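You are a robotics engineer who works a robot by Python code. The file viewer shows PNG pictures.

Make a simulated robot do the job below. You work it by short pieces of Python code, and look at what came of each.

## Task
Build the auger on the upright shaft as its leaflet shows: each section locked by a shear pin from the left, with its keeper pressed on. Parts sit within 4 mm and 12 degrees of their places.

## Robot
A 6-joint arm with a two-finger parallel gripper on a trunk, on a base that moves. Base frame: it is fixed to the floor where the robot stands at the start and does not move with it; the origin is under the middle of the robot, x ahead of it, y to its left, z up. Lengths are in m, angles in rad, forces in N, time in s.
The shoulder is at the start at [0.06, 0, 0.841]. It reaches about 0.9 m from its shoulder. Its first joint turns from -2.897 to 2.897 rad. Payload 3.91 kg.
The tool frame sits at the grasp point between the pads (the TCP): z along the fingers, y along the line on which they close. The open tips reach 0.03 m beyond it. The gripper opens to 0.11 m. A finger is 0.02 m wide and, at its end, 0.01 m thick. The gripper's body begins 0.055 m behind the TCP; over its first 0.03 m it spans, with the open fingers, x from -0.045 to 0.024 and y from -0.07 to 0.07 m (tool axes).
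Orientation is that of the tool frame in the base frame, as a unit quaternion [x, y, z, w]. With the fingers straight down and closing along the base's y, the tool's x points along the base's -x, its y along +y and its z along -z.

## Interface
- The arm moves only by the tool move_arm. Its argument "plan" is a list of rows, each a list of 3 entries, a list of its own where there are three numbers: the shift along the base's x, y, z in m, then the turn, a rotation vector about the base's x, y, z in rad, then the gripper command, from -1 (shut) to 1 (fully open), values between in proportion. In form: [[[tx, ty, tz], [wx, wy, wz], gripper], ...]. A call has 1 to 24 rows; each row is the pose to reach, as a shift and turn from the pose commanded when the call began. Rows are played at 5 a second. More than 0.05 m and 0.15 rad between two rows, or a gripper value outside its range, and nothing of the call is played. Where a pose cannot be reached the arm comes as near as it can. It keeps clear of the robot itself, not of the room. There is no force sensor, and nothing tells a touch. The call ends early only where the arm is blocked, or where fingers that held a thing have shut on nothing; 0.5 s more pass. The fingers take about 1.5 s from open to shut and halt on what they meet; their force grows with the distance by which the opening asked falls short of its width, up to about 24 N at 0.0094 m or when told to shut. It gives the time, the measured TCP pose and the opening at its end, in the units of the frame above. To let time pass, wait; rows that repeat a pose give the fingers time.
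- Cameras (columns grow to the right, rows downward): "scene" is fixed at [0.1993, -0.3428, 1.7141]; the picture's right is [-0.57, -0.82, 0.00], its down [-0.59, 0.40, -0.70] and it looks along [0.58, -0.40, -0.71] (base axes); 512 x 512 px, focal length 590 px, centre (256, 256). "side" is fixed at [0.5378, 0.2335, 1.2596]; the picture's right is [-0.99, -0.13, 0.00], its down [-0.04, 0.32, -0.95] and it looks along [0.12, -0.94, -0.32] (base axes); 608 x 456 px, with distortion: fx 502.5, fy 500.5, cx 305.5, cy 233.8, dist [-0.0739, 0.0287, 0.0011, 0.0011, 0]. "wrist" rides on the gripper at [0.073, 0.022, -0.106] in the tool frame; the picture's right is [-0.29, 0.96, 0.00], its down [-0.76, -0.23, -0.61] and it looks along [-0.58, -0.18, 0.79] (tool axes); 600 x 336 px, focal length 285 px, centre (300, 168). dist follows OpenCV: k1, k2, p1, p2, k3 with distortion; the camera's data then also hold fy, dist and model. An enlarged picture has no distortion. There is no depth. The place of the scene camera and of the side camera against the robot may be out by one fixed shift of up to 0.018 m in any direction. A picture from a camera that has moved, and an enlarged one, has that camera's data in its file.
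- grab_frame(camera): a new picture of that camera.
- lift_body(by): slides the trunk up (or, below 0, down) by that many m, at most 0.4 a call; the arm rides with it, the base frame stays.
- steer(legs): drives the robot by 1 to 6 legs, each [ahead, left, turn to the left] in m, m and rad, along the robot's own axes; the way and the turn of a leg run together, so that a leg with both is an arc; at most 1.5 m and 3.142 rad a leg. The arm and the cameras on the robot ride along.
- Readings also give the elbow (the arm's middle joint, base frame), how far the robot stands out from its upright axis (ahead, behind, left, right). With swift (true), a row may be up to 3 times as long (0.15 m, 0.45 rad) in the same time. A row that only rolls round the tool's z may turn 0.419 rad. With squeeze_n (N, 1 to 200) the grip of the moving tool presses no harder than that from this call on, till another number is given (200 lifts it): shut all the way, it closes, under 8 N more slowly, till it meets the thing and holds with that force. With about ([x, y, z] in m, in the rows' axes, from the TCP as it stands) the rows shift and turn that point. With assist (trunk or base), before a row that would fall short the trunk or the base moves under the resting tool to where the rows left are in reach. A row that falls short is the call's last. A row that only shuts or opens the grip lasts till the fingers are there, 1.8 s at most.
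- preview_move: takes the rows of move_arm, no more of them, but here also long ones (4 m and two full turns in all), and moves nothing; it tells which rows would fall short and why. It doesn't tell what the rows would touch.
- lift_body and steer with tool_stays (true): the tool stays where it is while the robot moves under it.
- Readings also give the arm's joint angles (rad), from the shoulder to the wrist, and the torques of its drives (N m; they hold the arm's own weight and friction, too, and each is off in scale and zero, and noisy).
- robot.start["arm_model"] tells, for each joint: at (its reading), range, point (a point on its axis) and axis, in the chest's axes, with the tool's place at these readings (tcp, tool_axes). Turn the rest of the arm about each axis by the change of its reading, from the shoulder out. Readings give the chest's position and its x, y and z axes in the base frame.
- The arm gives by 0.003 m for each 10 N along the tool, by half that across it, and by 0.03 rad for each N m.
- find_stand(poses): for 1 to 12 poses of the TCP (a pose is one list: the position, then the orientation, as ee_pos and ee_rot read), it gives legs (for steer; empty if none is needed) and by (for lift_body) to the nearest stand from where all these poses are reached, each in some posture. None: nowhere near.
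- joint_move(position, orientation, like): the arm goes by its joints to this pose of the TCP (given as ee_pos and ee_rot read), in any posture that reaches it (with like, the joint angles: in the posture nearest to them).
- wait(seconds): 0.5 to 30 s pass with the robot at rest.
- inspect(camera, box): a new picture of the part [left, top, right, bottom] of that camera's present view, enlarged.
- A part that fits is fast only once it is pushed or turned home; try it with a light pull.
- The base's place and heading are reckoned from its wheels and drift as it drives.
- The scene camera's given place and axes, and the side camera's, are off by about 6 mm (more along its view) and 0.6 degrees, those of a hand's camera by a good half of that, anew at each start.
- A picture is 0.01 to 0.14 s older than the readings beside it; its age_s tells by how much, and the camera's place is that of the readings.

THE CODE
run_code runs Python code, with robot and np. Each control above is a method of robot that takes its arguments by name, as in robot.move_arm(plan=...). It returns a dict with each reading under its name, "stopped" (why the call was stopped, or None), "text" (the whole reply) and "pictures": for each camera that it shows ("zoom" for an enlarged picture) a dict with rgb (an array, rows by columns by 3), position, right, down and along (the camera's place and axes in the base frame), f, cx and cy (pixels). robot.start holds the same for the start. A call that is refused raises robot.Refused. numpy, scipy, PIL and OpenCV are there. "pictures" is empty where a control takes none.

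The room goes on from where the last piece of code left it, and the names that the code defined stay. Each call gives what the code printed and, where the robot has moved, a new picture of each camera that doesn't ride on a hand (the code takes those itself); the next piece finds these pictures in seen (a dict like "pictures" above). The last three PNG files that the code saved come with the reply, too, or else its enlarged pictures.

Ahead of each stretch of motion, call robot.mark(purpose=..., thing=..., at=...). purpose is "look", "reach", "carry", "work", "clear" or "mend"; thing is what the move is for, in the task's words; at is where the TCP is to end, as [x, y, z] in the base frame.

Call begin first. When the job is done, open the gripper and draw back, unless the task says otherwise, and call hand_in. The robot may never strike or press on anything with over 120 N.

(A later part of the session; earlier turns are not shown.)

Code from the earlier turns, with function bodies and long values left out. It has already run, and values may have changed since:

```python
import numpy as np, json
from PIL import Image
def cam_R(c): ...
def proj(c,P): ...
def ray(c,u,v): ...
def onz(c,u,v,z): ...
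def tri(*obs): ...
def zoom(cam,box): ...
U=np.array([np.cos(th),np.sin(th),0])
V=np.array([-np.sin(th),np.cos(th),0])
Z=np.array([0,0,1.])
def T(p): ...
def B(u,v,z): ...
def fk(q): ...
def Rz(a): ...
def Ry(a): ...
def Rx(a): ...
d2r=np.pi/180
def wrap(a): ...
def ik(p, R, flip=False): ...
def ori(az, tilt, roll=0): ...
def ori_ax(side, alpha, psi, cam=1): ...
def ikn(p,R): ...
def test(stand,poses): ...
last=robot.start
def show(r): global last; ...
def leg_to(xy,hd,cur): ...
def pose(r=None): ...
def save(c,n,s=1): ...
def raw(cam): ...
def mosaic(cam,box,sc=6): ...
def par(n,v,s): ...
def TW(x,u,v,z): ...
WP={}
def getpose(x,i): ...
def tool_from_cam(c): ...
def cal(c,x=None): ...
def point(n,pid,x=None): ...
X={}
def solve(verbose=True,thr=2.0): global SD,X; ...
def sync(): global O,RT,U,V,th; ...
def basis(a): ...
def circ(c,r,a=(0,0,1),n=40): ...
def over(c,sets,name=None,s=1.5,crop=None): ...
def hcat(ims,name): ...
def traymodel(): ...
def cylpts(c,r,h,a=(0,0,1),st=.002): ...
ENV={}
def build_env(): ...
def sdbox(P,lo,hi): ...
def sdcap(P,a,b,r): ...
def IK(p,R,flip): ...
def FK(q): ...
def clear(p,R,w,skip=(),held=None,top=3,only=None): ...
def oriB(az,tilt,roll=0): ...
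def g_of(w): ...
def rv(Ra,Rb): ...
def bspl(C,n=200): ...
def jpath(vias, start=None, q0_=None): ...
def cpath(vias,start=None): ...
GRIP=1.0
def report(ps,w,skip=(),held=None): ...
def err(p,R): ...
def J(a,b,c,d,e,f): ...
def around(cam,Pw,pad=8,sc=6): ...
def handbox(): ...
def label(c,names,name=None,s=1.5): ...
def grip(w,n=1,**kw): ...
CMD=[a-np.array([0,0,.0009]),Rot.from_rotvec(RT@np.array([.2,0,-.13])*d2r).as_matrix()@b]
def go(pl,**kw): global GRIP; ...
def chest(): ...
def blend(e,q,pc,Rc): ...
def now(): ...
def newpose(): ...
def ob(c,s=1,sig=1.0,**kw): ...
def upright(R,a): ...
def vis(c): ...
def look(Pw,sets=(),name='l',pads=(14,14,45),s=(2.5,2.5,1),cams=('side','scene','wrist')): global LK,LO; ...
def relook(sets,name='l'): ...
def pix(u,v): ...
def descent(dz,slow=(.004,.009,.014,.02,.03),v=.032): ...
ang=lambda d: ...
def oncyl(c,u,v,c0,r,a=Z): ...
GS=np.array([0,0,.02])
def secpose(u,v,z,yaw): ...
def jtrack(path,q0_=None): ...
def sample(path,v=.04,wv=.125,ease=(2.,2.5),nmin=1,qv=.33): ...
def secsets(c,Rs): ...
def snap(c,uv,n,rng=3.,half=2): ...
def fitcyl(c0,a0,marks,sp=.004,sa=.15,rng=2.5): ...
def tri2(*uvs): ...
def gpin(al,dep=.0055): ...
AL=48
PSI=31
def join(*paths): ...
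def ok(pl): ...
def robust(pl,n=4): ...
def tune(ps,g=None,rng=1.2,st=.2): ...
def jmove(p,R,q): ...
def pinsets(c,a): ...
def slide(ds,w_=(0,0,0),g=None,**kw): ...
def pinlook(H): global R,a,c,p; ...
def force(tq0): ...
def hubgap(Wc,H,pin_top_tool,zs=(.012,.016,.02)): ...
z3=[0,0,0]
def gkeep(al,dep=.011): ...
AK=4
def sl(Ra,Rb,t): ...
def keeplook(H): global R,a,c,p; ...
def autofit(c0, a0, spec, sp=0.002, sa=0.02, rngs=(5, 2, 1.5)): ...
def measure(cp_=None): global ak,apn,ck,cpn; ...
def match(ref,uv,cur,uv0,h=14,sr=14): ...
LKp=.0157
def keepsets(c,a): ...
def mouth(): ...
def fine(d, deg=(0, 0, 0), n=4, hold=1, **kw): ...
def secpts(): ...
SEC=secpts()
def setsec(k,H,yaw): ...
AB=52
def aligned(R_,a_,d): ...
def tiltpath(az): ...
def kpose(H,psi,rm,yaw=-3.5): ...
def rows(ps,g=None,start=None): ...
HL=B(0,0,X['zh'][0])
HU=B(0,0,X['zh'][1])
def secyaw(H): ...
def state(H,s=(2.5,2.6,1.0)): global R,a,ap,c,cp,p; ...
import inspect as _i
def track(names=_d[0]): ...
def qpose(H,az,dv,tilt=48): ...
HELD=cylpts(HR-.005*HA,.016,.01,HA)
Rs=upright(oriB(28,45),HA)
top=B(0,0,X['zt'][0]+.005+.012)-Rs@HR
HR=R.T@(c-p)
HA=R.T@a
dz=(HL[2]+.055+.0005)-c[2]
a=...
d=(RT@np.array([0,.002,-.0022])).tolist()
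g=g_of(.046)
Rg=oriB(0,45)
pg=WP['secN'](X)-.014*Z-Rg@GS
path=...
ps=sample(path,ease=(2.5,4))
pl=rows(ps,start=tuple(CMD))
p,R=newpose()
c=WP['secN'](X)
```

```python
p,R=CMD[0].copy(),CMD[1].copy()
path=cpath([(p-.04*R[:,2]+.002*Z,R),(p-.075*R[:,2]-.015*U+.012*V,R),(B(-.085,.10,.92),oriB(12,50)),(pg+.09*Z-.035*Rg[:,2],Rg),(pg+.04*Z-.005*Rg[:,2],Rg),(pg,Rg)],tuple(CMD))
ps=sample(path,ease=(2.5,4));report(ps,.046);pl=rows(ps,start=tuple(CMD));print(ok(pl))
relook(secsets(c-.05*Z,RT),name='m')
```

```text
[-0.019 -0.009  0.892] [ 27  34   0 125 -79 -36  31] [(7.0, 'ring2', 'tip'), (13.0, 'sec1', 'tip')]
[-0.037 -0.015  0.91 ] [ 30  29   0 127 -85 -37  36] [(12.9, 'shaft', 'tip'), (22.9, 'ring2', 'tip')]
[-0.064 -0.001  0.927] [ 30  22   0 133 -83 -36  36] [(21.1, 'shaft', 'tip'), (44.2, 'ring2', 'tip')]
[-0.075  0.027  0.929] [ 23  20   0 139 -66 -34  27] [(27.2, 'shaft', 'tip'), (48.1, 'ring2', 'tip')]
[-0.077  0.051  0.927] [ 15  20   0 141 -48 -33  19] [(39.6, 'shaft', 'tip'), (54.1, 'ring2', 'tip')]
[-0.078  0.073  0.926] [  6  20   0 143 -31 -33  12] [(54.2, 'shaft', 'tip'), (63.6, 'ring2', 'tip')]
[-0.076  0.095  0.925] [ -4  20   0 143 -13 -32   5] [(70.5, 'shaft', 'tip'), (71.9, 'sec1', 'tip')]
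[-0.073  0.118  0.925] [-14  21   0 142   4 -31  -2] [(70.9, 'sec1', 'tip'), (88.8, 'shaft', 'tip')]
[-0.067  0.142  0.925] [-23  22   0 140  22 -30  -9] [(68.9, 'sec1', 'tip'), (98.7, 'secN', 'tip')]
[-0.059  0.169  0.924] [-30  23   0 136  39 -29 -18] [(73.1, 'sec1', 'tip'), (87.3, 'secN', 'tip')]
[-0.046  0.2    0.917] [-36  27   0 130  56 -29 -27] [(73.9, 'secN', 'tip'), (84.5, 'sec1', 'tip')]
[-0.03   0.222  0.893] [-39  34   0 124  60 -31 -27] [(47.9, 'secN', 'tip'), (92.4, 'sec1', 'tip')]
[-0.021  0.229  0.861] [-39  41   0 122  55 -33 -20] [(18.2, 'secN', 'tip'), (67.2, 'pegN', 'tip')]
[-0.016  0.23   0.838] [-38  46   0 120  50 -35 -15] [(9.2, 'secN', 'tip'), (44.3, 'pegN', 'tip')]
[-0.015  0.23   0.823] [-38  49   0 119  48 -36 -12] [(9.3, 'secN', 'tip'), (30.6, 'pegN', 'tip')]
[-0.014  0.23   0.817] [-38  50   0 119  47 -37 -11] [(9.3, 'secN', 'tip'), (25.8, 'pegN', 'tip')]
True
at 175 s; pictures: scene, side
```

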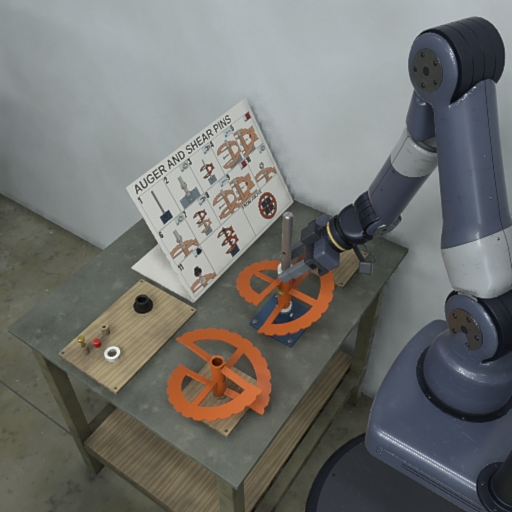

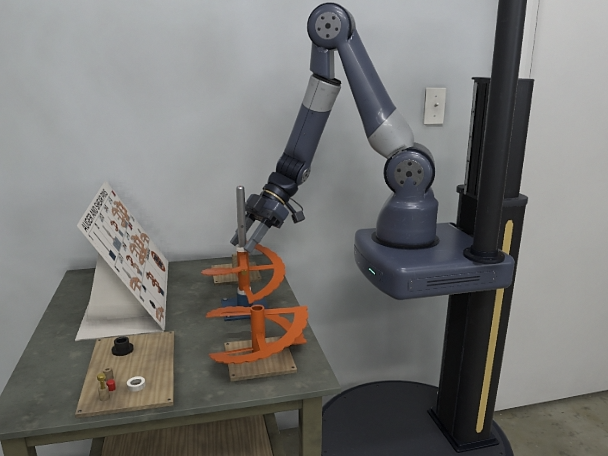

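```python
print(Image.open('m.png').size)
look([c+.1*U,c-.1*U,c-.1*Z+.1*V],[ENV['secN'][::5]],cams=('side','scene'),s=(.9,.9,1))
```

```text
(2350, 1162)
at 175 s; pictures: l.png
```

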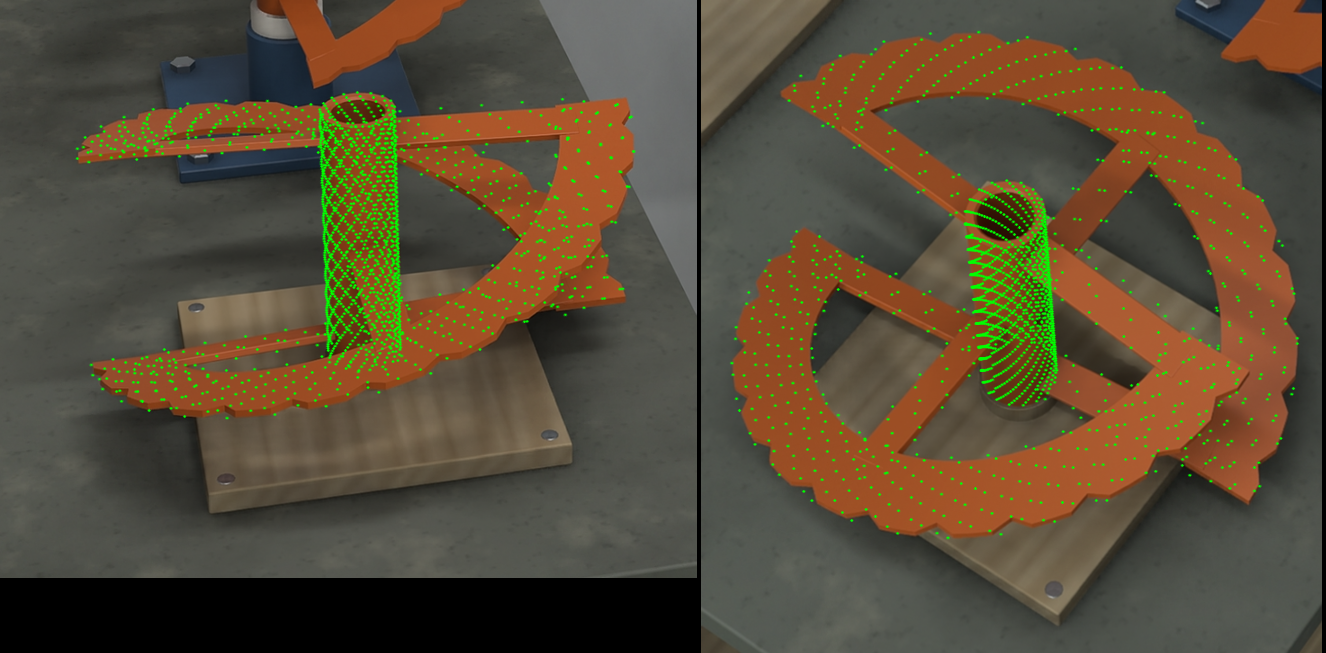

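```python
robot.mark(purpose='reach',thing='second auger section',at=pg.tolist())
go(pl);p,R=newpose();err(pg,Rg)
c=WP['secN'](X);look([c,c-.05*Z],[circ(c,.0135),circ(c-.05*Z,.0135)],s=(1.6,1.6,.7))
look([HL+.055*Z],[circ(HL+.06*Z,.016),circ(HL+.05*Z,.016)],name='m',cams=('side','scene'),pads=(16,16,1),s=(2,2,1))
```

```text
t 179.1 stopped None pos [0.7335, -0.6397, 0.8166] rot [-0.165, 0.909, 0.068, 0.376] w 0.0461 
 q [-38.5  49.8   0.  119.1  47.3 -36.8 -11.5] tq [0.15, -13.55, -0.66, -1.46, -0.2, -1.03, 0.24] chest [0.3919, -0.9637, 1.0404] base [0.3892, -0.9611, 0.359]
 off cmd [-1.22  2.05 -0.12  0.04  0.13  0.1 ] reading-cam [-0.7  0.  -0.6]
err mm (u,v,z) [-1.2155  2.0483 -0.1228] deg [0.0428 0.126  0.0957]
at 179 s; pictures: scene, side, l.png, m.png
```

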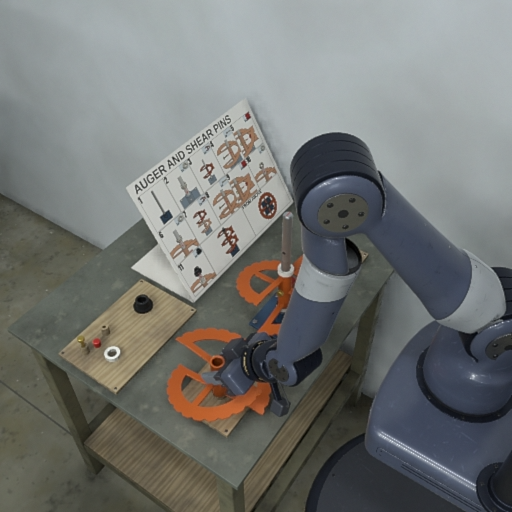

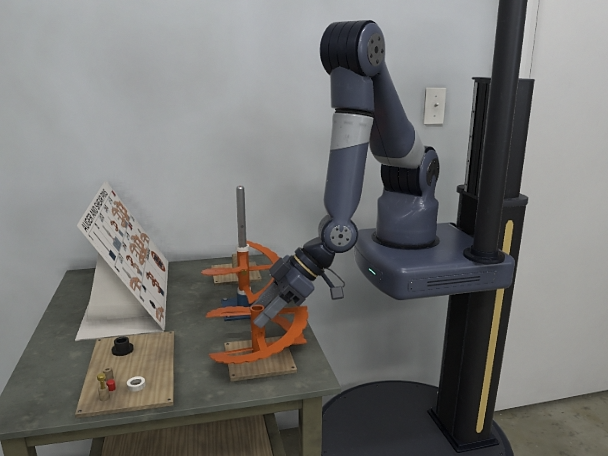

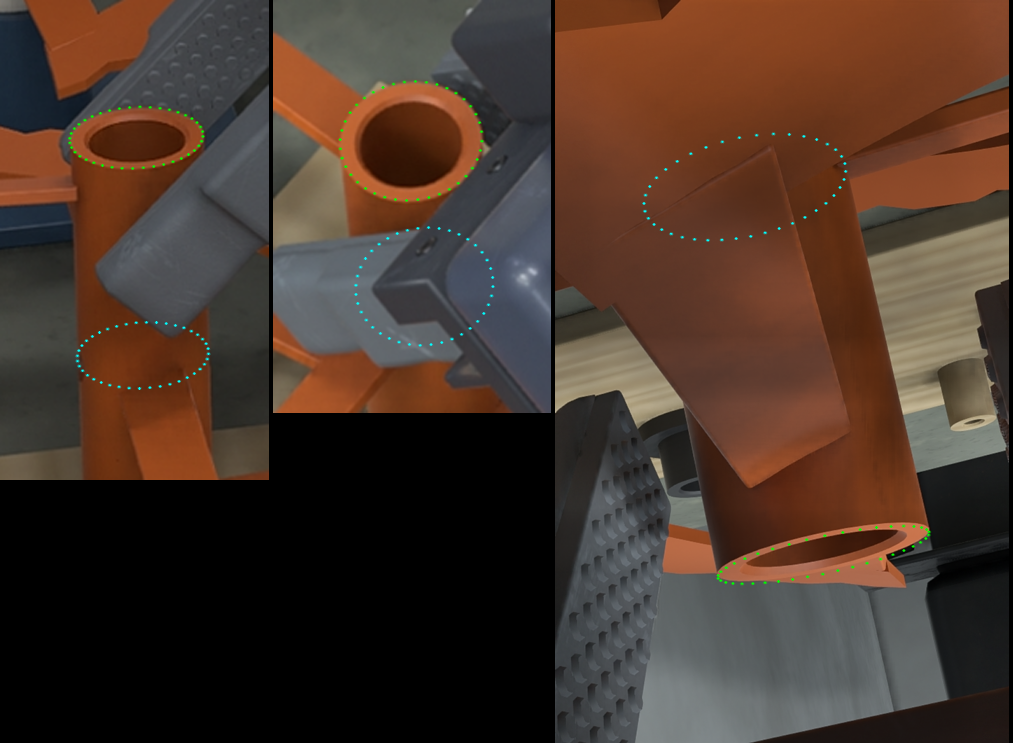

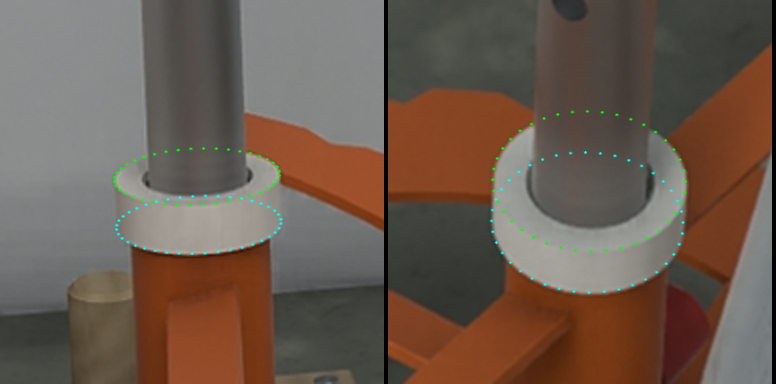

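```python
go([[z3,z3,-1]],squeeze_n=200);p,R=newpose()
HS=R.T@(WP['secN'](X)-.05*Z-p);print(HS);HS[1]=0;HSR=R.T@RT;HELD=SEC[::3]@HSR.T+HS;ENV.pop('secN')
zt=X['zt'][0]+.05+.012;vN=T(WP['secN'](X))[1]
p,R=CMD[0].copy(),CMD[1].copy()
path=cpath([(p+.05*Z,R),(p+.09*Z,R),(p+.125*Z,R),secpose(0,vN-.02,1.02,25),secpose(0,.12,zt+.045,62),secpose(0,0,zt+.035,90),secpose(0,0,zt,90)],tuple(CMD))
ps=sample(path,wv=.14,ease=(3,2.5));report(ps,.026,skip=['pegN'],held=HELD);print(len(ps))
print(robot.preview_move(plan=rows(ps,start=tuple(CMD))[:24])['text'])
```

```text
t 179.9 stopped None pos [0.734, -0.6406, 0.8157] rot [-0.165, 0.91, 0.066, 0.375] w 0.026 
 q [-38.5  49.8   0.  119.2  47.6 -36.7 -11.8] tq [-0.65, -13.71, -0.65, -3.14, -0.37, -1.24, 0.24] chest [0.3919, -0.9638, 1.0404] base [0.3892, -0.9612, 0.359]
 off cmd [-1.48  1.18 -0.64 -0.2   0.24  0.02] reading-cam [-0.3 -0.1 -1. ]
[ 0.0238 -0.001   0.0462]
[-0.014  0.23   0.828] [-38  48   0 120  49 -36 -13] [(33.0, 'sec1', 'held'), (111.2, 'pin1', 'held')]
[-0.014  0.23   0.851] [-38  43   0 120  53 -33 -19] [(45.2, 'sec1', 'held'), (109.6, 'pin1', 'held')]
[-0.014  0.23   0.888] [-38  36   0 121  62 -30 -30] [(30.2, 'sec1', 'held'), (112.7, 'pin1', 'held')]
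[-0.014  0.229  0.927] [-38  28   0 121  75 -27 -44] [(42.5, 'sec1', 'held'), (114.0, 'ring2', 'held')]
[-0.014  0.224  0.965] [-35  20   0 121  83 -21 -61] [(69.5, 'sec1', 'held'), (115.6, 'shaft', 'held')]
[-0.014  0.218  0.993] [-32  14   0 121  95 -15 -79] [(91.4, 'sec1', 'held'), (111.2, 'shaft', 'held')]
[-0.014  0.214  1.009] [-29  11   0 121 108 -12 -98] [(104.5, 'sec1', 'held'), (107.7, 'shaft', 'held')]
[-0.014  0.211  1.02 ] [ -27    9    0  121  124  -10 -116] [(105.0, 'shaft', 'held'), (113.1, 'sec1', 'held')]
[-0.014  0.208  1.028] [ -26    8    0  121  140   -9 -134] [(102.6, 'shaft', 'held'), (119.7, 'sec1', 'held')]
[-0.014  0.205  1.035] [ -24    7    0  120  156   -9 -153] [(100.4, 'shaft', 'held'), (125.6, 'sec1', 'held')]
[-0.014  0.202  1.042] [ -23    5    0  120  172  -10 -171] [(97.8, 'shaft', 'held'), (131.7, 'sec1', 'held')]
[-0.013  0.199  1.05 ] [-21   4   0 119   6  12  -7] [(94.9, 'shaft', 'held'), (137.7, 'sec1', 'held')]
[-0.013  0.193  1.061] [-18   3   0 118  21  15 -26] [(89.9, 'shaft', 'held'), (144.8, 'sec1', 'held')]
[-0.013  0.183  1.078] [-13   1   0 116  33  23 -44] [(81.3, 'shaft', 'held'), (154.1, 'sec1', 'held')]
[-0.011  0.165  1.101] [ -6   0   0 113  42  35 -61] [(70.1, 'shaft', 'held'), (167.4, 'sec1', 'held')]
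[-0.01   0.144  1.12 ] [  2   0   0 109  45  47 -73] [(61.7, 'shaft', 'held'), (179.7, 'sec1', 'held')]
[-0.009  0.121  1.135] [  9   3   0 104  47  59 -83] [(55.7, 'shaft', 'held'), (186.8, 'ring2', 'held')]
[-0.007  0.095  1.145] [ 15   6   0  99  47  70 -91] [(54.2, 'shaft', 'held'), (190.2, 'ring2', 'held')]
[-0.005  0.066  1.151] [ 19  10   0  93  46  80 -99] [(54.1, 'shaft', 'held'), (193.5, 'ring2', 'held')]
[-0.003  0.035  1.153] [  24   15    0   87   44   89 -107] [(53.3, 'shaft', 'held'), (189.1, 'ring2', 'held')]
[-0.001  0.003  1.145] [  27   20    0   82   41   96 -115] [(38.6, 'shaft', 'held'), (169.3, 'wall', 'wrist')]
[-0.    -0.014  1.128] [  28   24    0   80   39   98 -120] [(21.8, 'shaft', 'held'), (151.6, 'wall', 'wrist')]
[-0.    -0.016  1.119] [  28   25    0   81   39   97 -121] [(13.0, 'shaft', 'held'), (150.0, 'wall', 'wrist')]
23
would fall short: row 11, 12, 13, 14, 15, 16, 17, 18, 19, 20, 21, 22, 23 (row 11: joint 4 at its end (1 is at the shoulder); short by 0.003 m and 0.017 rad; another posture of the arm reaches the last pose; with assist the robot looks for a place from which the rows are in reach)
at 180 s; pictures: scene, side
```

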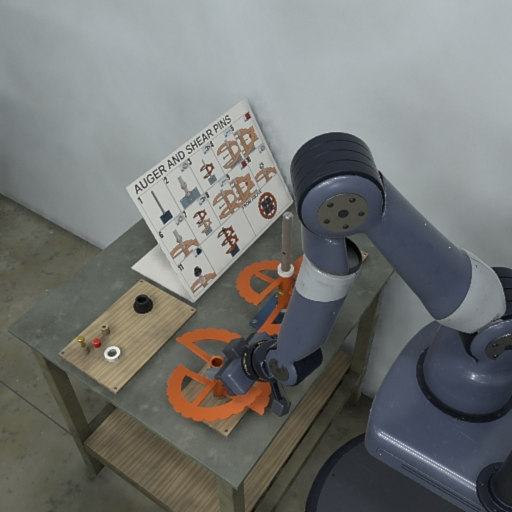

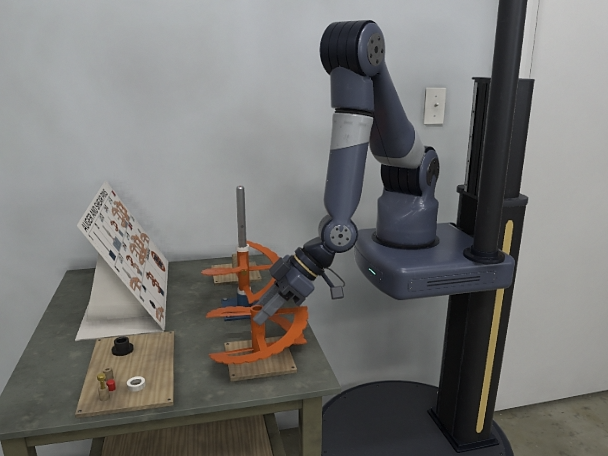

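```python
path=cpath([(p+.05*Z,R),(p+.09*Z,R),(p+.125*Z,R),secpose(0,vN-.02,1.02,-25),secpose(0,.12,zt+.045,-62),secpose(0,0,zt+.035,-90),secpose(0,0,zt,-90)],tuple(CMD))
ps=sample(path,wv=.14,ease=(3,2.5));report(ps,.026,skip=['pegN'],held=HELD);print(len(ps))
pl=rows(ps,start=tuple(CMD));print(robot.preview_move(plan=rows(ps+[secpose(0,0,HU[2],-90)],start=tuple(CMD)))['text'])
for z in(zt,1.0,.96,HU[2]):
    a_=secpose(0,0,z,-90);print(np.round(IK(*a_,1)/d2r),clear(*a_,.026))
```

```text
[-0.014  0.23   0.827] [-38  48   0 120  49 -36 -13] [(32.9, 'sec1', 'held'), (111.2, 'pin1', 'held')]
[-0.014  0.23   0.85 ] [-38  43   0 120  53 -33 -18] [(44.4, 'sec1', 'held'), (109.6, 'pin1', 'held')]
[-0.014  0.23   0.885] [-38  36   0 121  62 -30 -29] [(30.5, 'sec1', 'held'), (112.2, 'pin1', 'held')]
[-0.014  0.229  0.923] [-38  29   0 121  75 -27 -43] [(40.6, 'sec1', 'held'), (113.9, 'ring2', 'held')]
[-0.014  0.228  0.956] [-39  24   0 119  93 -29 -59] [(65.7, 'sec1', 'held'), (116.7, 'shaft', 'held')]
[-0.014  0.224  0.992] [-41  19   0 116 110 -36 -72] [(99.8, 'sec1', 'held'), (111.1, 'shaft', 'held')]
[-0.014  0.217  1.028] [-42  16   0 111 120 -45 -79] [(102.2, 'shaft', 'held'), (128.6, 'sec1', 'held')]
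[-0.013  0.207  1.058] [-42  14   0 107 126 -54 -81] [(91.8, 'shaft', 'held'), (142.7, 'sec1', 'held')]
[-0.012  0.195  1.084] [-41  13   0 103 129 -61 -82] [(87.6, 'shaft', 'held'), (156.7, 'sec1', 'held')]
[-0.011  0.18   1.106] [-40  13   0  99 132 -68 -81] [(89.3, 'shaft', 'held'), (169.8, 'sec1', 'held')]
[-0.01   0.162  1.123] [-38  13   0  96 133 -75 -80] [(94.5, 'shaft', 'held'), (181.6, 'sec1', 'held')]
[-0.008  0.141  1.137] [-35  13   0  93 134 -80 -78] [(73.0, 'shaft', 'held'), (187.5, 'ring2', 'held')]
[-0.006  0.117  1.146] [-32  14   0  90 135 -84 -77] [(59.1, 'shaft', 'held'), (190.7, 'ring2', 'held')]
[-0.005  0.091  1.152] [-28  14   0  88 136 -87 -75] [(53.8, 'shaft', 'held'), (192.8, 'ring2', 'held')]
[-0.003  0.063  1.152] [-24  16   0  87 136 -90 -73] [(51.8, 'shaft', 'held'), (188.7, 'ring2', 'held')]
[-0.001  0.033  1.145] [-19  17   0  86 137 -91 -70] [(38.2, 'shaft', 'held'), (180.4, 'ring2', 'held')]
[0.    0.017 1.128] [-16  19   0  87 137 -90 -68] [(21.6, 'shaft', 'held'), (163.6, 'ring2', 'held')]
[0.    0.016 1.119] [-16  20   0  88 137 -89 -67] [(13.0, 'shaft', 'held'), (154.7, 'ring2', 'held')]
18
every row is in reach
[-16.  20.   0.  88. 137. -89. -67.] [(83.7, 'shaft', 'tip'), (225.8, 'ring2', 'tip'), (235.8, 'sec1', 'tip')]
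[-16.  25.   0.  94. 137. -80. -59.] [(14.2, 'shaft', 'tip'), (156.0, 'ring2', 'tip'), (166.0, 'sec1', 'tip')]
[-16.  29.   0.  97. 136. -76. -54.] [(3.3, 'shaft', 'tip'), (116.0, 'ring2', 'tip'), (126.0, 'sec1', 'tip')]
[-16.  34.   0.  99. 134. -71. -49.] [(3.3, 'shaft', 'tip'), (71.2, 'ring2', 'tip'), (81.2, 'sec1', 'tip')]
at 180 s; pictures: scene, side
```

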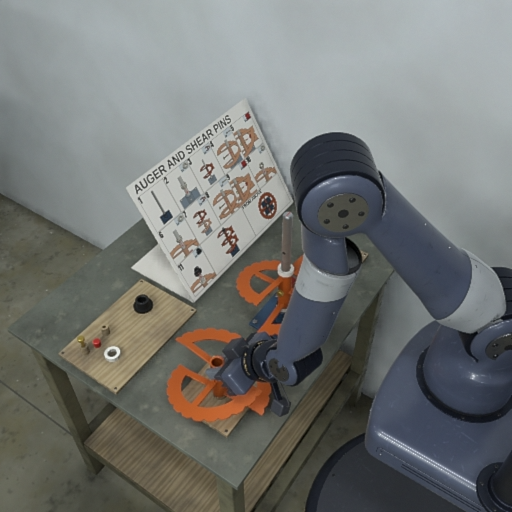

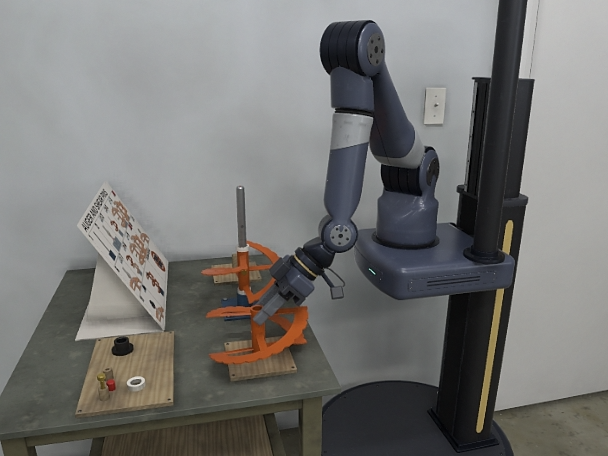

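```python
robot.mark(purpose='carry',thing='second auger section',at=secpose(0,0,HU[2],-90)[0].tolist())
go(pl);p,R=newpose()
c=p+R@HS;look([c+.05*Z,B(0,0,X['zt'][0]-.01)],secsets(c,R@HSR@Rz(np.pi)),s=(1.5,1.5,.55));print(Image.open('l.png').size)
```

```text
t 184.0 stopped None pos [0.8231, -0.8365, 1.1177] rot [0.527, 0.76, -0.219, 0.312] w 0.0259 
 q [-15.9  19.6   0.   87.7 137.6 -88.7 -66.8] tq [-0.23, -12.8, -0.66, -11.13, -1.56, -1.0, 0.2] chest [0.3922, -0.964, 1.0404] base [0.3892, -0.9611, 0.359]
 off cmd [-0.38  0.54 -0.73  0.17  0.13  0.02] reading-cam [-0.5 -0.1 -0.9]
(990, 738)
at 184 s; pictures: scene, side, l.png
```

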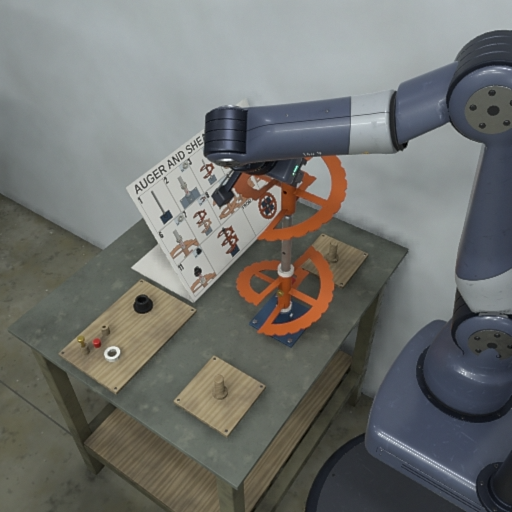

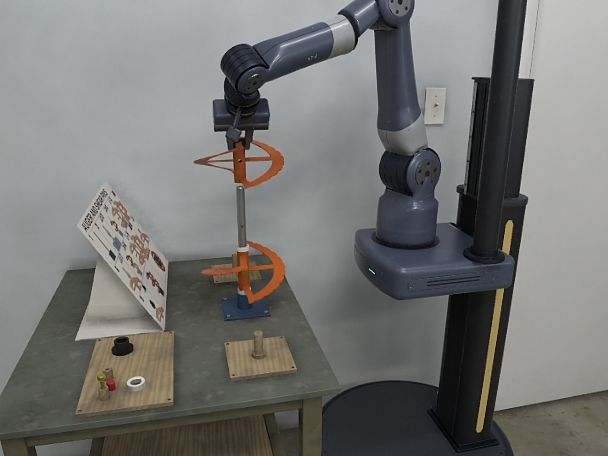

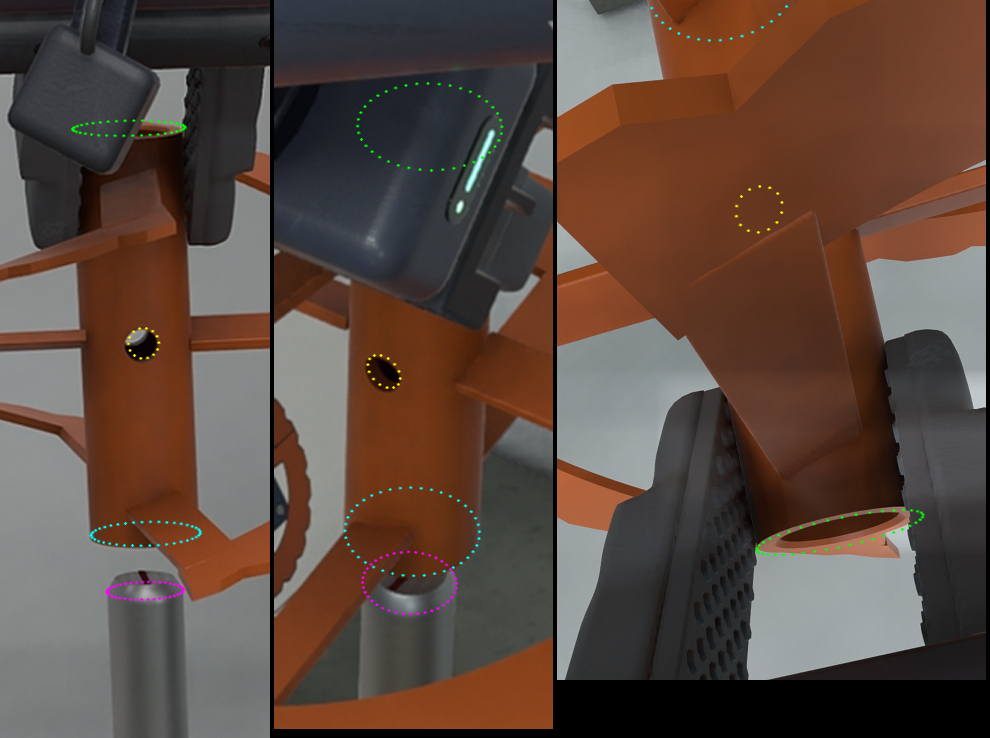

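```python
c,a=fitcyl(p+R@HS,Z,[((.0134,None),[(80,290),(84,390),(88,480),(90,520),(188,280),(192,380),(195,470),(350,340),(347,440),(345,500),(483,440),(480,500),(742,470),(872,290)]),((.0134,-.05),[(115,545),(140,547),(440,570),(462,558)]),((.0134,.05),[(830,519),(870,511)])])
cs,as_=fitcyl(B(0,0,.99),Z,[((.0095,None),[(108,620),(112,710),(185,620),(188,710),(362,620),(361,665),(456,610),(455,635)])],sa=.001)
print('hole',T(tri(*[(cal(k),u,v) for k,u,v in(pix(142,345),pix(384,373))])[0]))
for uv in[(176,230),(193,598)]: P_=T(oncyl(*pix(*uv),c,.0992,a));print(P_,ang(P_-T(c)))
relook(secsets(c,np.stack([V,-U,a],1)))
```

```text
res [ 1.3  1.1  0.5  0.1 -0.7 -0.5 -0.1  1.3  0.3 -0.3  1.   1.6  1.2  0.6  1.2  1.   0.8  0.7 -0.9  0.2] sd [0.16 0.42 0.27 0.53 0.18]
centre [-0.0004  0.0007  1.0688] axis [-0.0009 -0.0134  0.9999]
res [-0.3 -0.4 -0.4 -0.3  0.3  0.1  0.4  0.1] sd [0.26 0.33 4.   0.06 0.06]
centre [-0.   -0.    0.99] axis [-0. -0.  1.]
hole [-0.0003  0.0135  1.0684]
[0.0003 0.0993 1.1097] 89.61665366528595
[-0.0005  0.1004  1.026 ] 90.04091223744472
at 184 s; pictures: l.png
```

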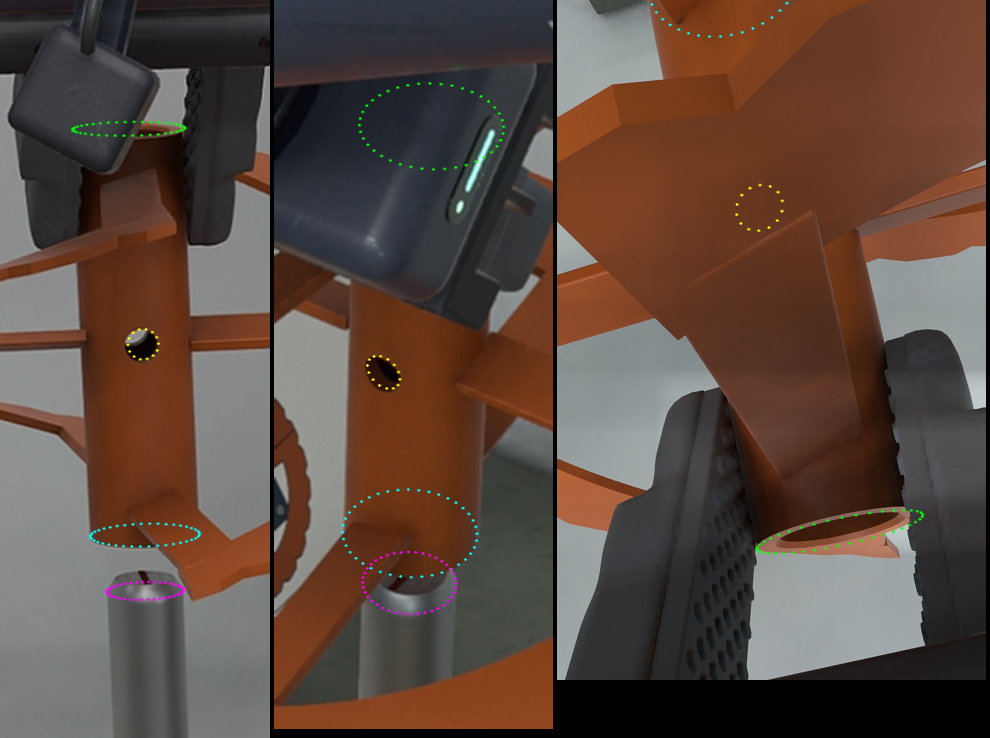

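```python
a=RT@np.array([-.0005,-.008,1.]);a/=np.linalg.norm(a);c=B(-.0004,.0006,c[2])
HS=R.T@(c-p);ex=-V+a*(V@a);ex/=np.linalg.norm(ex);HSR=R.T@np.stack([ex,np.cross(a,ex),a],1)
pt,Rt=secpose(0,0,c[2],-90);d=pt-p;w_=rv(R,Rt);dz=HU[2]-c[2];print(RT.T@d,RT.T@w_/d2r,dz)
zs=descent(dz,slow=(.002,.006,.011,.017,.025,.037),v=.026)
pl=[[(d+z*Z).tolist(),w_.tolist(),-1] for z in zs];assert ok(pl)
go(pl);p,R=newpose();c=p+R@HS;print(T(c))
look([HU+.02*Z,HU-.075*Z,HU+.1*V-.045*Z],[circ(HU+.0128*V,.0042,V,10)],s=(2,1.6,.7),cams=('side','scene'))
```

```text
[ 0.0004 -0.0002 -0.0001] [-0.4584  0.0286 -0.0001] -0.15361369882024933
t 186.9 stopped None pos [0.8228, -0.8371, 0.9642] rot [0.527, 0.757, -0.222, 0.317] w 0.0259 
 q [-16.1  34.2   0.   98.5 133.7 -70.9 -48.4] tq [0.35, -12.8, -0.56, -6.91, -0.93, -1.06, 0.25] chest [0.3922, -0.9639, 1.0405] base [0.3892, -0.9612, 0.359]
 off cmd [-0.79  0.09 -1.3  -0.19 -0.08 -0.06] reading-cam [-1.   0.1 -0.1]
[-0.0002 -0.0008  0.9147]
at 187 s; pictures: scene, side, l.png
```

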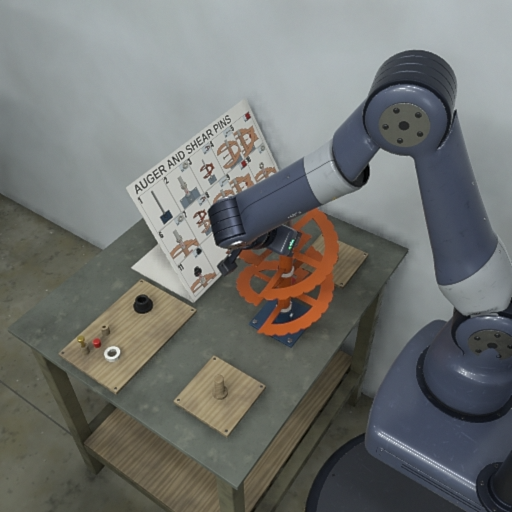

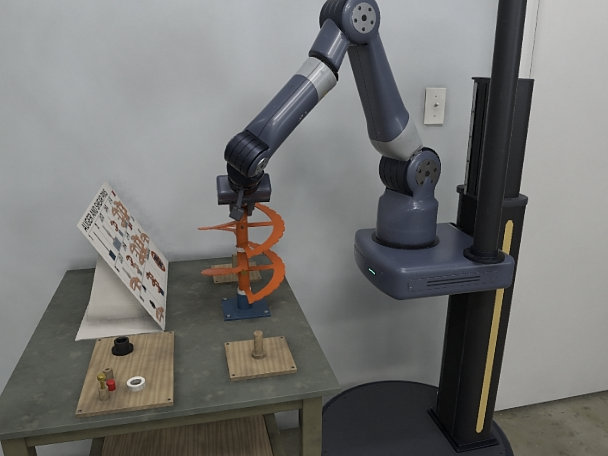

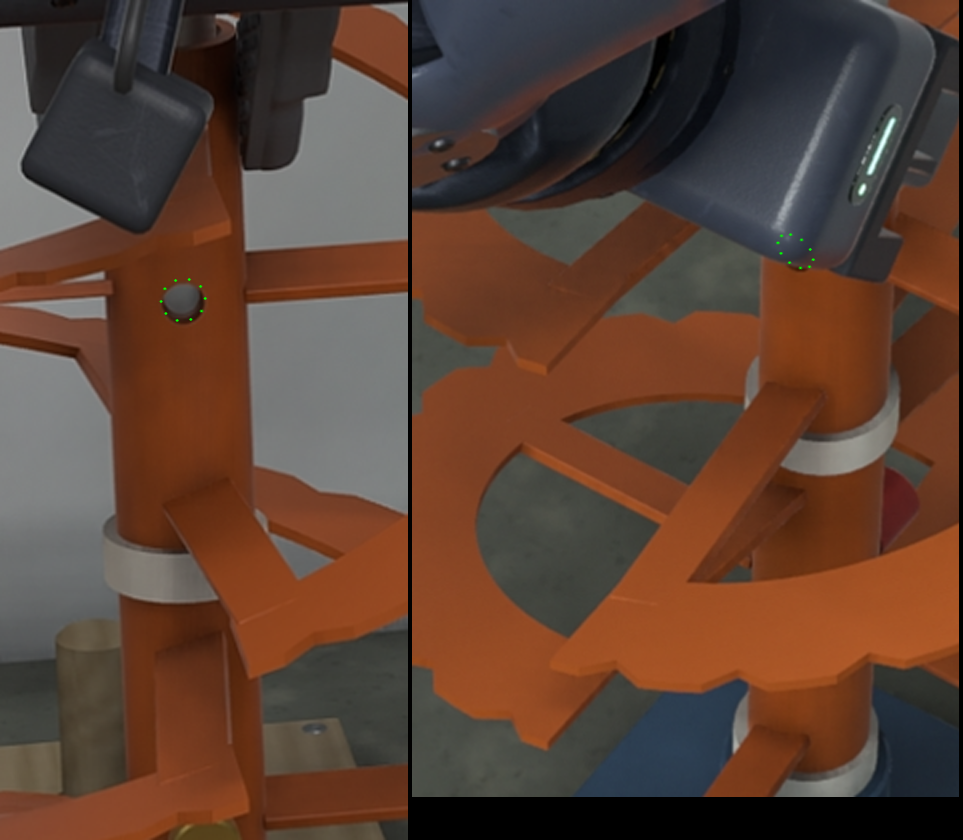

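```python
setsec('sec2',HU,0);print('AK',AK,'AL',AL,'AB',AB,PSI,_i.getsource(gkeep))
for k in('holderA','holderB','keepB','leaflet'): P_=(ENV[k]-B(0,0,0))@RT;print(k,P_.min(0),P_.max(0))
gP,aP=gpin(AL,.0072)
for az in(10,20,30,40,50):
    Rg=oriB(az,AL);pg=WP['pinB'](X)-Rg@gP;q=IK(pg,Rg,1);print('pin',az,clear(pg,Rg,.028,['pinB']),None if q is None else np.round(q/d2r))
for psi in(15,25,31,40):
    Ri=RT@ori_ax(1,AL,psi)
    for r_ in(.076,.0204):
        p_=HU+r_*V-Ri@gP;q=IK(p_,Ri,0);print('ins',psi,r_,clear(p_,Ri,.021),None if q is None else np.round(q/d2r))
for tilt in(0,15,25,35,45):
  for az in(60,70,80,90,100):
    g_,a_=gpin(tilt,.010);g_[0]-=.01*max(0,1-tilt/45)
    Rg=oriB(az,tilt);pg=WP['keepB'](X)-Rg@g_;q=IK(pg,Rg,1);print('keep',tilt,az,clear(pg,Rg,.0147,['pinB','keepB']),None if q is None else np.round(q/d2r).astype(int))
```

```text
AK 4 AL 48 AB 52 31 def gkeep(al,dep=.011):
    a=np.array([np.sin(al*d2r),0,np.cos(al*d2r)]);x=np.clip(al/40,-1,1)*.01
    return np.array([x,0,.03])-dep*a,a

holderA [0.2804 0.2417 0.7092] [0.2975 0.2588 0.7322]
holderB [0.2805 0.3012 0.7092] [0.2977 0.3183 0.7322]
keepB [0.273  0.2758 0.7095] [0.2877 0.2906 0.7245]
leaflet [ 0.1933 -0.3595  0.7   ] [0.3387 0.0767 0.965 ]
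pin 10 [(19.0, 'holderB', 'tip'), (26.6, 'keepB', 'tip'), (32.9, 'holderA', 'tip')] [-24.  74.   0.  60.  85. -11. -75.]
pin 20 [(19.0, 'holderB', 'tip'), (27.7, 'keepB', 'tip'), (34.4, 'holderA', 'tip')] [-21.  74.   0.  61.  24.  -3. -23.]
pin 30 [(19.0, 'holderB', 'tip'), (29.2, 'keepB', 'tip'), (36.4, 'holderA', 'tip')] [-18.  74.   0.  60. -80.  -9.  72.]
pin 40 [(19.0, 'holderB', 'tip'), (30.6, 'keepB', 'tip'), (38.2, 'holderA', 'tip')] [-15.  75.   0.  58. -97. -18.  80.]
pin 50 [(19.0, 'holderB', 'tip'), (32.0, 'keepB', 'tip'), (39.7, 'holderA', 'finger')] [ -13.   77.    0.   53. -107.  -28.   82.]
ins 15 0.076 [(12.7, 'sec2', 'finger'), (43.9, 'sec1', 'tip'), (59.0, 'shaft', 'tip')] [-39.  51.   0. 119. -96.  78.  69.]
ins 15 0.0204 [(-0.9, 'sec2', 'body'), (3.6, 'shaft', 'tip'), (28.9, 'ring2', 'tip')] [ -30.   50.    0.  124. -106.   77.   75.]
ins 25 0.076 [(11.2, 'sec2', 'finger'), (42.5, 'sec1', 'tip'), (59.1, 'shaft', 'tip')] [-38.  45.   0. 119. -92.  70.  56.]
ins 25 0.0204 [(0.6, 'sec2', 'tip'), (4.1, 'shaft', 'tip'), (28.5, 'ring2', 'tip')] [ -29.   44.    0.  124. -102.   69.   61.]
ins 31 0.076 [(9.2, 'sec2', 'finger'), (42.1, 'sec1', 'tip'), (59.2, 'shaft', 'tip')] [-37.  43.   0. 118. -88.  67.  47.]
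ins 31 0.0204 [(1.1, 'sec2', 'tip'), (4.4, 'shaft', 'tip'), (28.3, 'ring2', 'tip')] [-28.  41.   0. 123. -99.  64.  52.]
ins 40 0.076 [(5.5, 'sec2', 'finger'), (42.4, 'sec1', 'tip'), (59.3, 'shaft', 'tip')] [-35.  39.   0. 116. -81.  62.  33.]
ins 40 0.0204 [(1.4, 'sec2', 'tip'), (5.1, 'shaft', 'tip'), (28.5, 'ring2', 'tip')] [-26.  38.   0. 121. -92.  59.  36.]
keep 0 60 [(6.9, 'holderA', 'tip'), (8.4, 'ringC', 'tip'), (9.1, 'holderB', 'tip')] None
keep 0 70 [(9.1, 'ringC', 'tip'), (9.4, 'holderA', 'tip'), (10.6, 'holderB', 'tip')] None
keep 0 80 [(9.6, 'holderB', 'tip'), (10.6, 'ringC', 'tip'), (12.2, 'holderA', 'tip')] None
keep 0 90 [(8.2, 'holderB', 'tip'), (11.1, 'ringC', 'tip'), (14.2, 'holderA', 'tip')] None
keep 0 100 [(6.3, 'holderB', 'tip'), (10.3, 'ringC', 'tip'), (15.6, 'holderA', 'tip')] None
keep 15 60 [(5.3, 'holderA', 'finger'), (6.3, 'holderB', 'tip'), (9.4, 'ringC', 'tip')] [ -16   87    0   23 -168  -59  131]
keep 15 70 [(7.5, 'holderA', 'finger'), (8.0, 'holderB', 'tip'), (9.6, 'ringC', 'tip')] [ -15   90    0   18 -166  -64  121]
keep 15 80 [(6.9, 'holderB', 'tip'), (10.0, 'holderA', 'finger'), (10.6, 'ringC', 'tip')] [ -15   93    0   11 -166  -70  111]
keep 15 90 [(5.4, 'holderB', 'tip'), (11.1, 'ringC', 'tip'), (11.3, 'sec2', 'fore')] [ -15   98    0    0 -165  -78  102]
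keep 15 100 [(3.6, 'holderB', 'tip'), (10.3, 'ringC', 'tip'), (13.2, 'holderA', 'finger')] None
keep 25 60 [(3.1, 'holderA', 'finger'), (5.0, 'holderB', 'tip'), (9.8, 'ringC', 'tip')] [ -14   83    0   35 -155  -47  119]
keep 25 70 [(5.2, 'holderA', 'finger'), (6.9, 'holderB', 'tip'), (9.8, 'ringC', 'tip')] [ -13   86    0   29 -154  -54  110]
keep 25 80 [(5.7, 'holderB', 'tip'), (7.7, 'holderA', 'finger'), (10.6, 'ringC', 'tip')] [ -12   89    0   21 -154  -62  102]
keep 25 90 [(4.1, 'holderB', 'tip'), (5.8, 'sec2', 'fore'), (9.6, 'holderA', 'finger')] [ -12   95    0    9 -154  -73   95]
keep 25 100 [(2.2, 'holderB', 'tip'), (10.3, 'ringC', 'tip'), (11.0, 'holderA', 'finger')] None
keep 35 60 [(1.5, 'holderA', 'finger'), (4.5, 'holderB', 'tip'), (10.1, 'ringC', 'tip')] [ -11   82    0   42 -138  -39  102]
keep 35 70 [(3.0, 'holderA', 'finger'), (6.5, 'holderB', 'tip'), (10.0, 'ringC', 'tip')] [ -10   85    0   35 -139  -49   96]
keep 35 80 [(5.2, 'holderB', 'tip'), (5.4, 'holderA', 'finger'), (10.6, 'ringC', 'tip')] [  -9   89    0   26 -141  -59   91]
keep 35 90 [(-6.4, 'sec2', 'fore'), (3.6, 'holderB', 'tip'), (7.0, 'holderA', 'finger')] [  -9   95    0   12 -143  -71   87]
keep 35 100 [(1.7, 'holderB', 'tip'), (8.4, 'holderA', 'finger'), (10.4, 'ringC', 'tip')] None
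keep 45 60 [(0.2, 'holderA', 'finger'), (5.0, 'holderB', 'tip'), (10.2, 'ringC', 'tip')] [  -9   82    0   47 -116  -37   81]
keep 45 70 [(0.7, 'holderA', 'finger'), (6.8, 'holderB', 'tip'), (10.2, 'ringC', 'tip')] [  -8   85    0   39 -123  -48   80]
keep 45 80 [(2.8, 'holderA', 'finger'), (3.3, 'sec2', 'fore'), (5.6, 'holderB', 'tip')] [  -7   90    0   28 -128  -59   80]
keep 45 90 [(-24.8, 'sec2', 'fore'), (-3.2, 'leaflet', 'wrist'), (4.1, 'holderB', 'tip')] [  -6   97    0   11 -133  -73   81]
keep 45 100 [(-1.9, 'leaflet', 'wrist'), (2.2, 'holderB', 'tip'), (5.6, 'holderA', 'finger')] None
at 187 s; pictures: none, as the robot has not moved
```

```python
for al in(25,32):
  g_,a_=gkeep(al,.011)
  for psi in(-30,-15,0,15,30,60,90,110,125,140,160):
    R_=RT@ori_ax(-1,al,psi);o=[]
    for rm,w in((.036,.0147),(.0138,.021)):
        p_=HU-rm*V-R_@(g_+LKp*a_);o.append(clear(p_,R_,w,top=2))
    print(al,psi,o,[None if IK(p_,R_,f) is None else np.round(IK(p_,R_,f)/d2r).astype(int).tolist() for f in(0,1)])
```

```text
25 -30 [[(11.7, 'sec1', 'body'), (12.3, 'sec2', 'finger')], [(-2.6, 'sec1', 'body'), (1.9, 'sec2', 'body')]] [[43, 70, 0, 90, 75, 108, -98], [43, 70, 0, 90, -105, -108, 82]]
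25 -15 [[(14.0, 'sec2', 'finger'), (17.9, 'sec1', 'body')], [(3.4, 'sec2', 'tip'), (7.8, 'shaft', 'tip')]] [[43, 66, 0, 93, 74, 103, -84], [43, 66, 0, 93, -106, -103, 96]]
25 0 [[(9.7, 'sec2', 'finger'), (29.7, 'sec1', 'body')], [(1.8, 'sec2', 'body'), (8.2, 'shaft', 'tip')]] [[44, 62, 0, 95, 73, 97, -69], [44, 62, 0, 95, -107, -97, 111]]
25 15 [[(4.3, 'sec2', 'finger'), (30.0, 'shaft', 'tip')], [(-3.6, 'sec2', 'finger'), (7.8, 'shaft', 'tip')]] [[43, 58, 0, 96, 70, 92, -53], [43, 58, 0, 96, -110, -92, 127]]
25 30 [[(1.2, 'sec2', 'finger'), (30.0, 'shaft', 'tip')], [(-6.8, 'sec2', 'finger'), (8.0, 'shaft', 'tip')]] [[43, 55, 0, 96, 66, 89, -36], [43, 55, 0, 96, -114, -89, 144]]
25 60 [[(2.5, 'sec2', 'finger'), (30.2, 'shaft', 'tip')], [(-8.2, 'sec2', 'finger'), (9.2, 'shaft', 'tip')]] [[40, 52, 0, 92, 57, 87, -1], [40, 52, 0, 92, -123, -87, 179]]
25 90 [[(3.1, 'sec2', 'finger'), (30.6, 'shaft', 'tip')], [(-7.7, 'sec2', 'finger'), (10.6, 'shaft', 'tip')]] [[36, 54, 0, 84, 47, 92, 33], [36, 54, 0, 84, -133, -92, -147]]
25 110 [[(0.4, 'sec2', 'finger'), (30.5, 'shaft', 'tip')], [(-8.2, 'sec2', 'finger'), (10.0, 'shaft', 'tip')]] [[34, 57, 0, 78, 43, 99, 54], [34, 57, 0, 78, -137, -99, -126]]
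25 125 [[(1.2, 'sec2', 'finger'), (30.2, 'shaft', 'tip')], [(-3.9, 'sec2', 'body'), (9.3, 'shaft', 'tip')]] [[33, 61, 0, 73, 41, 105, 68], [33, 61, 0, 73, -139, -105, -112]]
25 140 [[(8.7, 'sec2', 'finger'), (30.1, 'shaft', 'tip')], [(-0.7, 'sec2', 'body'), (8.3, 'shaft', 'tip')]] [[32, 64, 0, 69, 40, 111, 82], [32, 64, 0, 69, -140, -111, -98]]
25 160 [[(15.0, 'sec2', 'finger'), (30.0, 'shaft', 'tip')], [(3.5, 'sec2', 'tip'), (7.8, 'shaft', 'tip')]] [[31, 69, 0, 64, 42, 119, 101], [31, 69, 0, 64, -138, -119, -79]]
32 -30 [[(7.0, 'sec1', 'body'), (12.1, 'sec2', 'finger')], [(-4.6, 'sec1', 'body'), (4.4, 'sec2', 'body')]] [[43, 71, 0, 94, 80, 109, -100], [43, 71, 0, 94, -100, -109, 80]]
32 -15 [[(13.7, 'sec2', 'finger'), (15.0, 'sec1', 'body')], [(4.0, 'sec2', 'tip'), (8.4, 'shaft', 'tip')]] [[45, 66, 0, 98, 79, 101, -87], [45, 66, 0, 98, -101, -101, 93]]
32 0 [[(8.1, 'sec2', 'finger'), (30.0, 'sec1', 'body')], [(0.6, 'sec2', 'finger'), (8.5, 'shaft', 'tip')]] [[45, 61, 0, 100, 78, 94, -72], [45, 61, 0, 100, -102, -94, 108]]
32 15 [[(1.4, 'sec2', 'finger'), (30.5, 'shaft', 'tip')], [(-6.3, 'sec2', 'finger'), (8.4, 'shaft', 'tip')]] [[45, 56, 0, 102, 75, 88, -55], [45, 56, 0, 102, -105, -88, 125]]
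32 30 [[(-2.6, 'sec2', 'finger'), (30.6, 'shaft', 'tip')], [(-8.7, 'sec2', 'finger'), (8.6, 'shaft', 'tip')]] [[43, 52, 0, 101, 70, 83, -38], [43, 52, 0, 101, -110, -83, 142]]
32 60 [[(-3.6, 'sec2', 'finger'), (30.9, 'shaft', 'tip')], [(-8.8, 'sec2', 'finger'), (10.0, 'shaft', 'tip')]] [[39, 48, 0, 95, 57, 80, 0], [39, 48, 0, 95, -123, -80, 180]]
32 90 [[(-2.9, 'sec2', 'finger'), (31.1, 'shaft', 'tip')], [(-9.0, 'sec2', 'finger'), (11.1, 'shaft', 'tip')]] [[35, 50, 0, 86, 44, 87, 35], [35, 50, 0, 86, -136, -87, -145]]
32 110 [[(-4.0, 'sec2', 'finger'), (31.1, 'shaft', 'tip')], [(-8.6, 'sec2', 'finger'), (10.8, 'shaft', 'tip')]] [[32, 55, 0, 78, 39, 96, 55], [32, 55, 0, 78, -141, -96, -125]]
32 125 [[(0.9, 'sec2', 'finger'), (30.9, 'shaft', 'tip')], [(-3.3, 'sec2', 'finger'), (10.0, 'shaft', 'tip')]] [[31, 59, 0, 72, 36, 104, 69], [31, 59, 0, 72, -144, -104, -111]]
32 140 [[(8.4, 'sec2', 'finger'), (30.7, 'shaft', 'tip')], [(1.1, 'sec2', 'body'), (9.3, 'shaft', 'tip')]] [[30, 63, 0, 67, 36, 112, 83], [30, 63, 0, 67, -144, -112, -97]]
32 160 [[(14.9, 'sec2', 'finger'), (30.5, 'shaft', 'tip')], [(4.1, 'sec2', 'tip'), (8.5, 'shaft', 'tip')]] [[29, 70, 0, 61, 37, 122, 101], [29, 70, 0, 61, -143, -122, -79]]
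at 187 s; pictures: none, as the robot has not moved
```

```python
print([np.round(np.array(j['range'])/d2r) for j in robot.start['arm_model']['joints']] if 'joints' in robot.start['arm_model'] else robot.start['arm_model'].keys())
Rg=oriB(-2,AL);pg=WP['pinB'](X)-Rg@gP;print(clear(pg,Rg,.028,['pinB']),np.round(IK(pg,Rg,1)/d2r))
p,R=CMD[0].copy()-.001*Z,CMD[1].copy();back=p-.055*R[:,2]+.01*Z
path=cpath([(p-.04*R[:,2]+.008*Z,R),(p-.085*R[:,2]+.01*Z+.01*V,R),(B(.07,.20,1.0),oriB(-55,46)),(B(.18,.28,.92),oriB(-15,47)),(pg+.09*Z-.02*Rg[:,2],Rg),(pg+.03*Z,Rg),(pg+.004*Z,Rg)],(p,R))
ps=sample(path,wv=.14,ease=(2.5,3.5));report(ps,.042,skip=['pinB']);print(len(ps),robust(rows(ps,start=tuple(CMD))))
```

```text
dict_keys(['at', 'range', 'point', 'axis', 'slides', 'tcp', 'tool_axes'])
[(19.0, 'holderB', 'tip'), (25.9, 'keepB', 'tip'), (32.5, 'holderA', 'tip')] [-28.  76.   0.  56. 101. -22. -81.]
[0.001 0.023 0.974] [-17  33   0  98 135 -72 -49] [(6.9, 'sec2', 'tip'), (11.3, 'shaft', 'tip')]
[0.001 0.041 0.994] [-19  32   0  96 137 -76 -51] [(14.4, 'shaft', 'tip'), (16.4, 'sec2', 'tip')]
[0.005 0.072 1.015] [-23  31   0  93 138 -80 -52] [(31.4, 'sec2', 'tip'), (35.6, 'shaft', 'tip')]
[0.018 0.107 1.021] [-28  32   0  90 137 -81 -55] [(33.8, 'sec2', 'tip'), (64.7, 'shaft', 'tip')]
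[0.033 0.135 1.017] [-31  33   0  88 135 -78 -57] [(33.2, 'sec2', 'tip'), (90.3, 'shaft', 'tip')]
[0.049 0.16  1.009] [-33  35   0  87 133 -74 -60] [(45.4, 'sec2', 'tip'), (115.6, 'shaft', 'tip')]
[0.066 0.182 0.999] [-34  37   0  86 130 -70 -63] [(62.1, 'sec2', 'tip'), (141.0, 'sec1', 'tip')]
[0.084 0.202 0.988] [-35  39   0  85 127 -65 -66] [(82.2, 'sec2', 'tip'), (145.7, 'sec1', 'tip')]
[0.103 0.22  0.975] [-35  41   0  84 124 -59 -69] [(105.9, 'sec2', 'tip'), (153.6, 'sec1', 'tip')]
[0.123 0.236 0.961] [-35  43   0  83 121 -53 -71] [(130.8, 'sec2', 'finger'), (165.4, 'sec1', 'tip')]
[0.145 0.253 0.947] [-34  46   0  82 118 -47 -74] [(141.9, 'sec2', 'body'), (181.6, 'sec1', 'tip')]
[0.169 0.268 0.931] [-33  49   0  79 115 -41 -78] [(156.0, 'sec2', 'body'), (186.1, 'ringC', 'tip')]
[0.197 0.284 0.913] [-32  53   0  75 112 -34 -82] [(165.3, 'holderB', 'tip'), (167.1, 'ringC', 'tip')]
[0.226 0.297 0.894] [-30  57   0  70 111 -29 -86] [(138.9, 'holderB', 'tip'), (141.3, 'holderA', 'tip')]
[0.251 0.306 0.867] [-29  63   0  65 111 -25 -89] [(108.8, 'holderB', 'tip'), (110.3, 'holderA', 'tip')]
[0.266 0.309 0.833] [-28  68   0  61 108 -23 -88] [(74.2, 'holderB', 'tip'), (75.9, 'holderA', 'tip')]
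[0.272 0.31  0.806] [-28  72   0  58 105 -23 -85] [(47.4, 'holderB', 'tip'), (49.9, 'holderA', 'tip')]
[0.273 0.31  0.788] [-28  74   0  57 103 -22 -83] [(31.2, 'holderB', 'tip'), (34.9, 'holderA', 'tip')]
[0.274 0.31  0.782] [-28  75   0  56 102 -22 -82] [(25.4, 'holderB', 'tip'), (29.8, 'holderA', 'tip')]
19 5
at 187 s; pictures: scene, side
```

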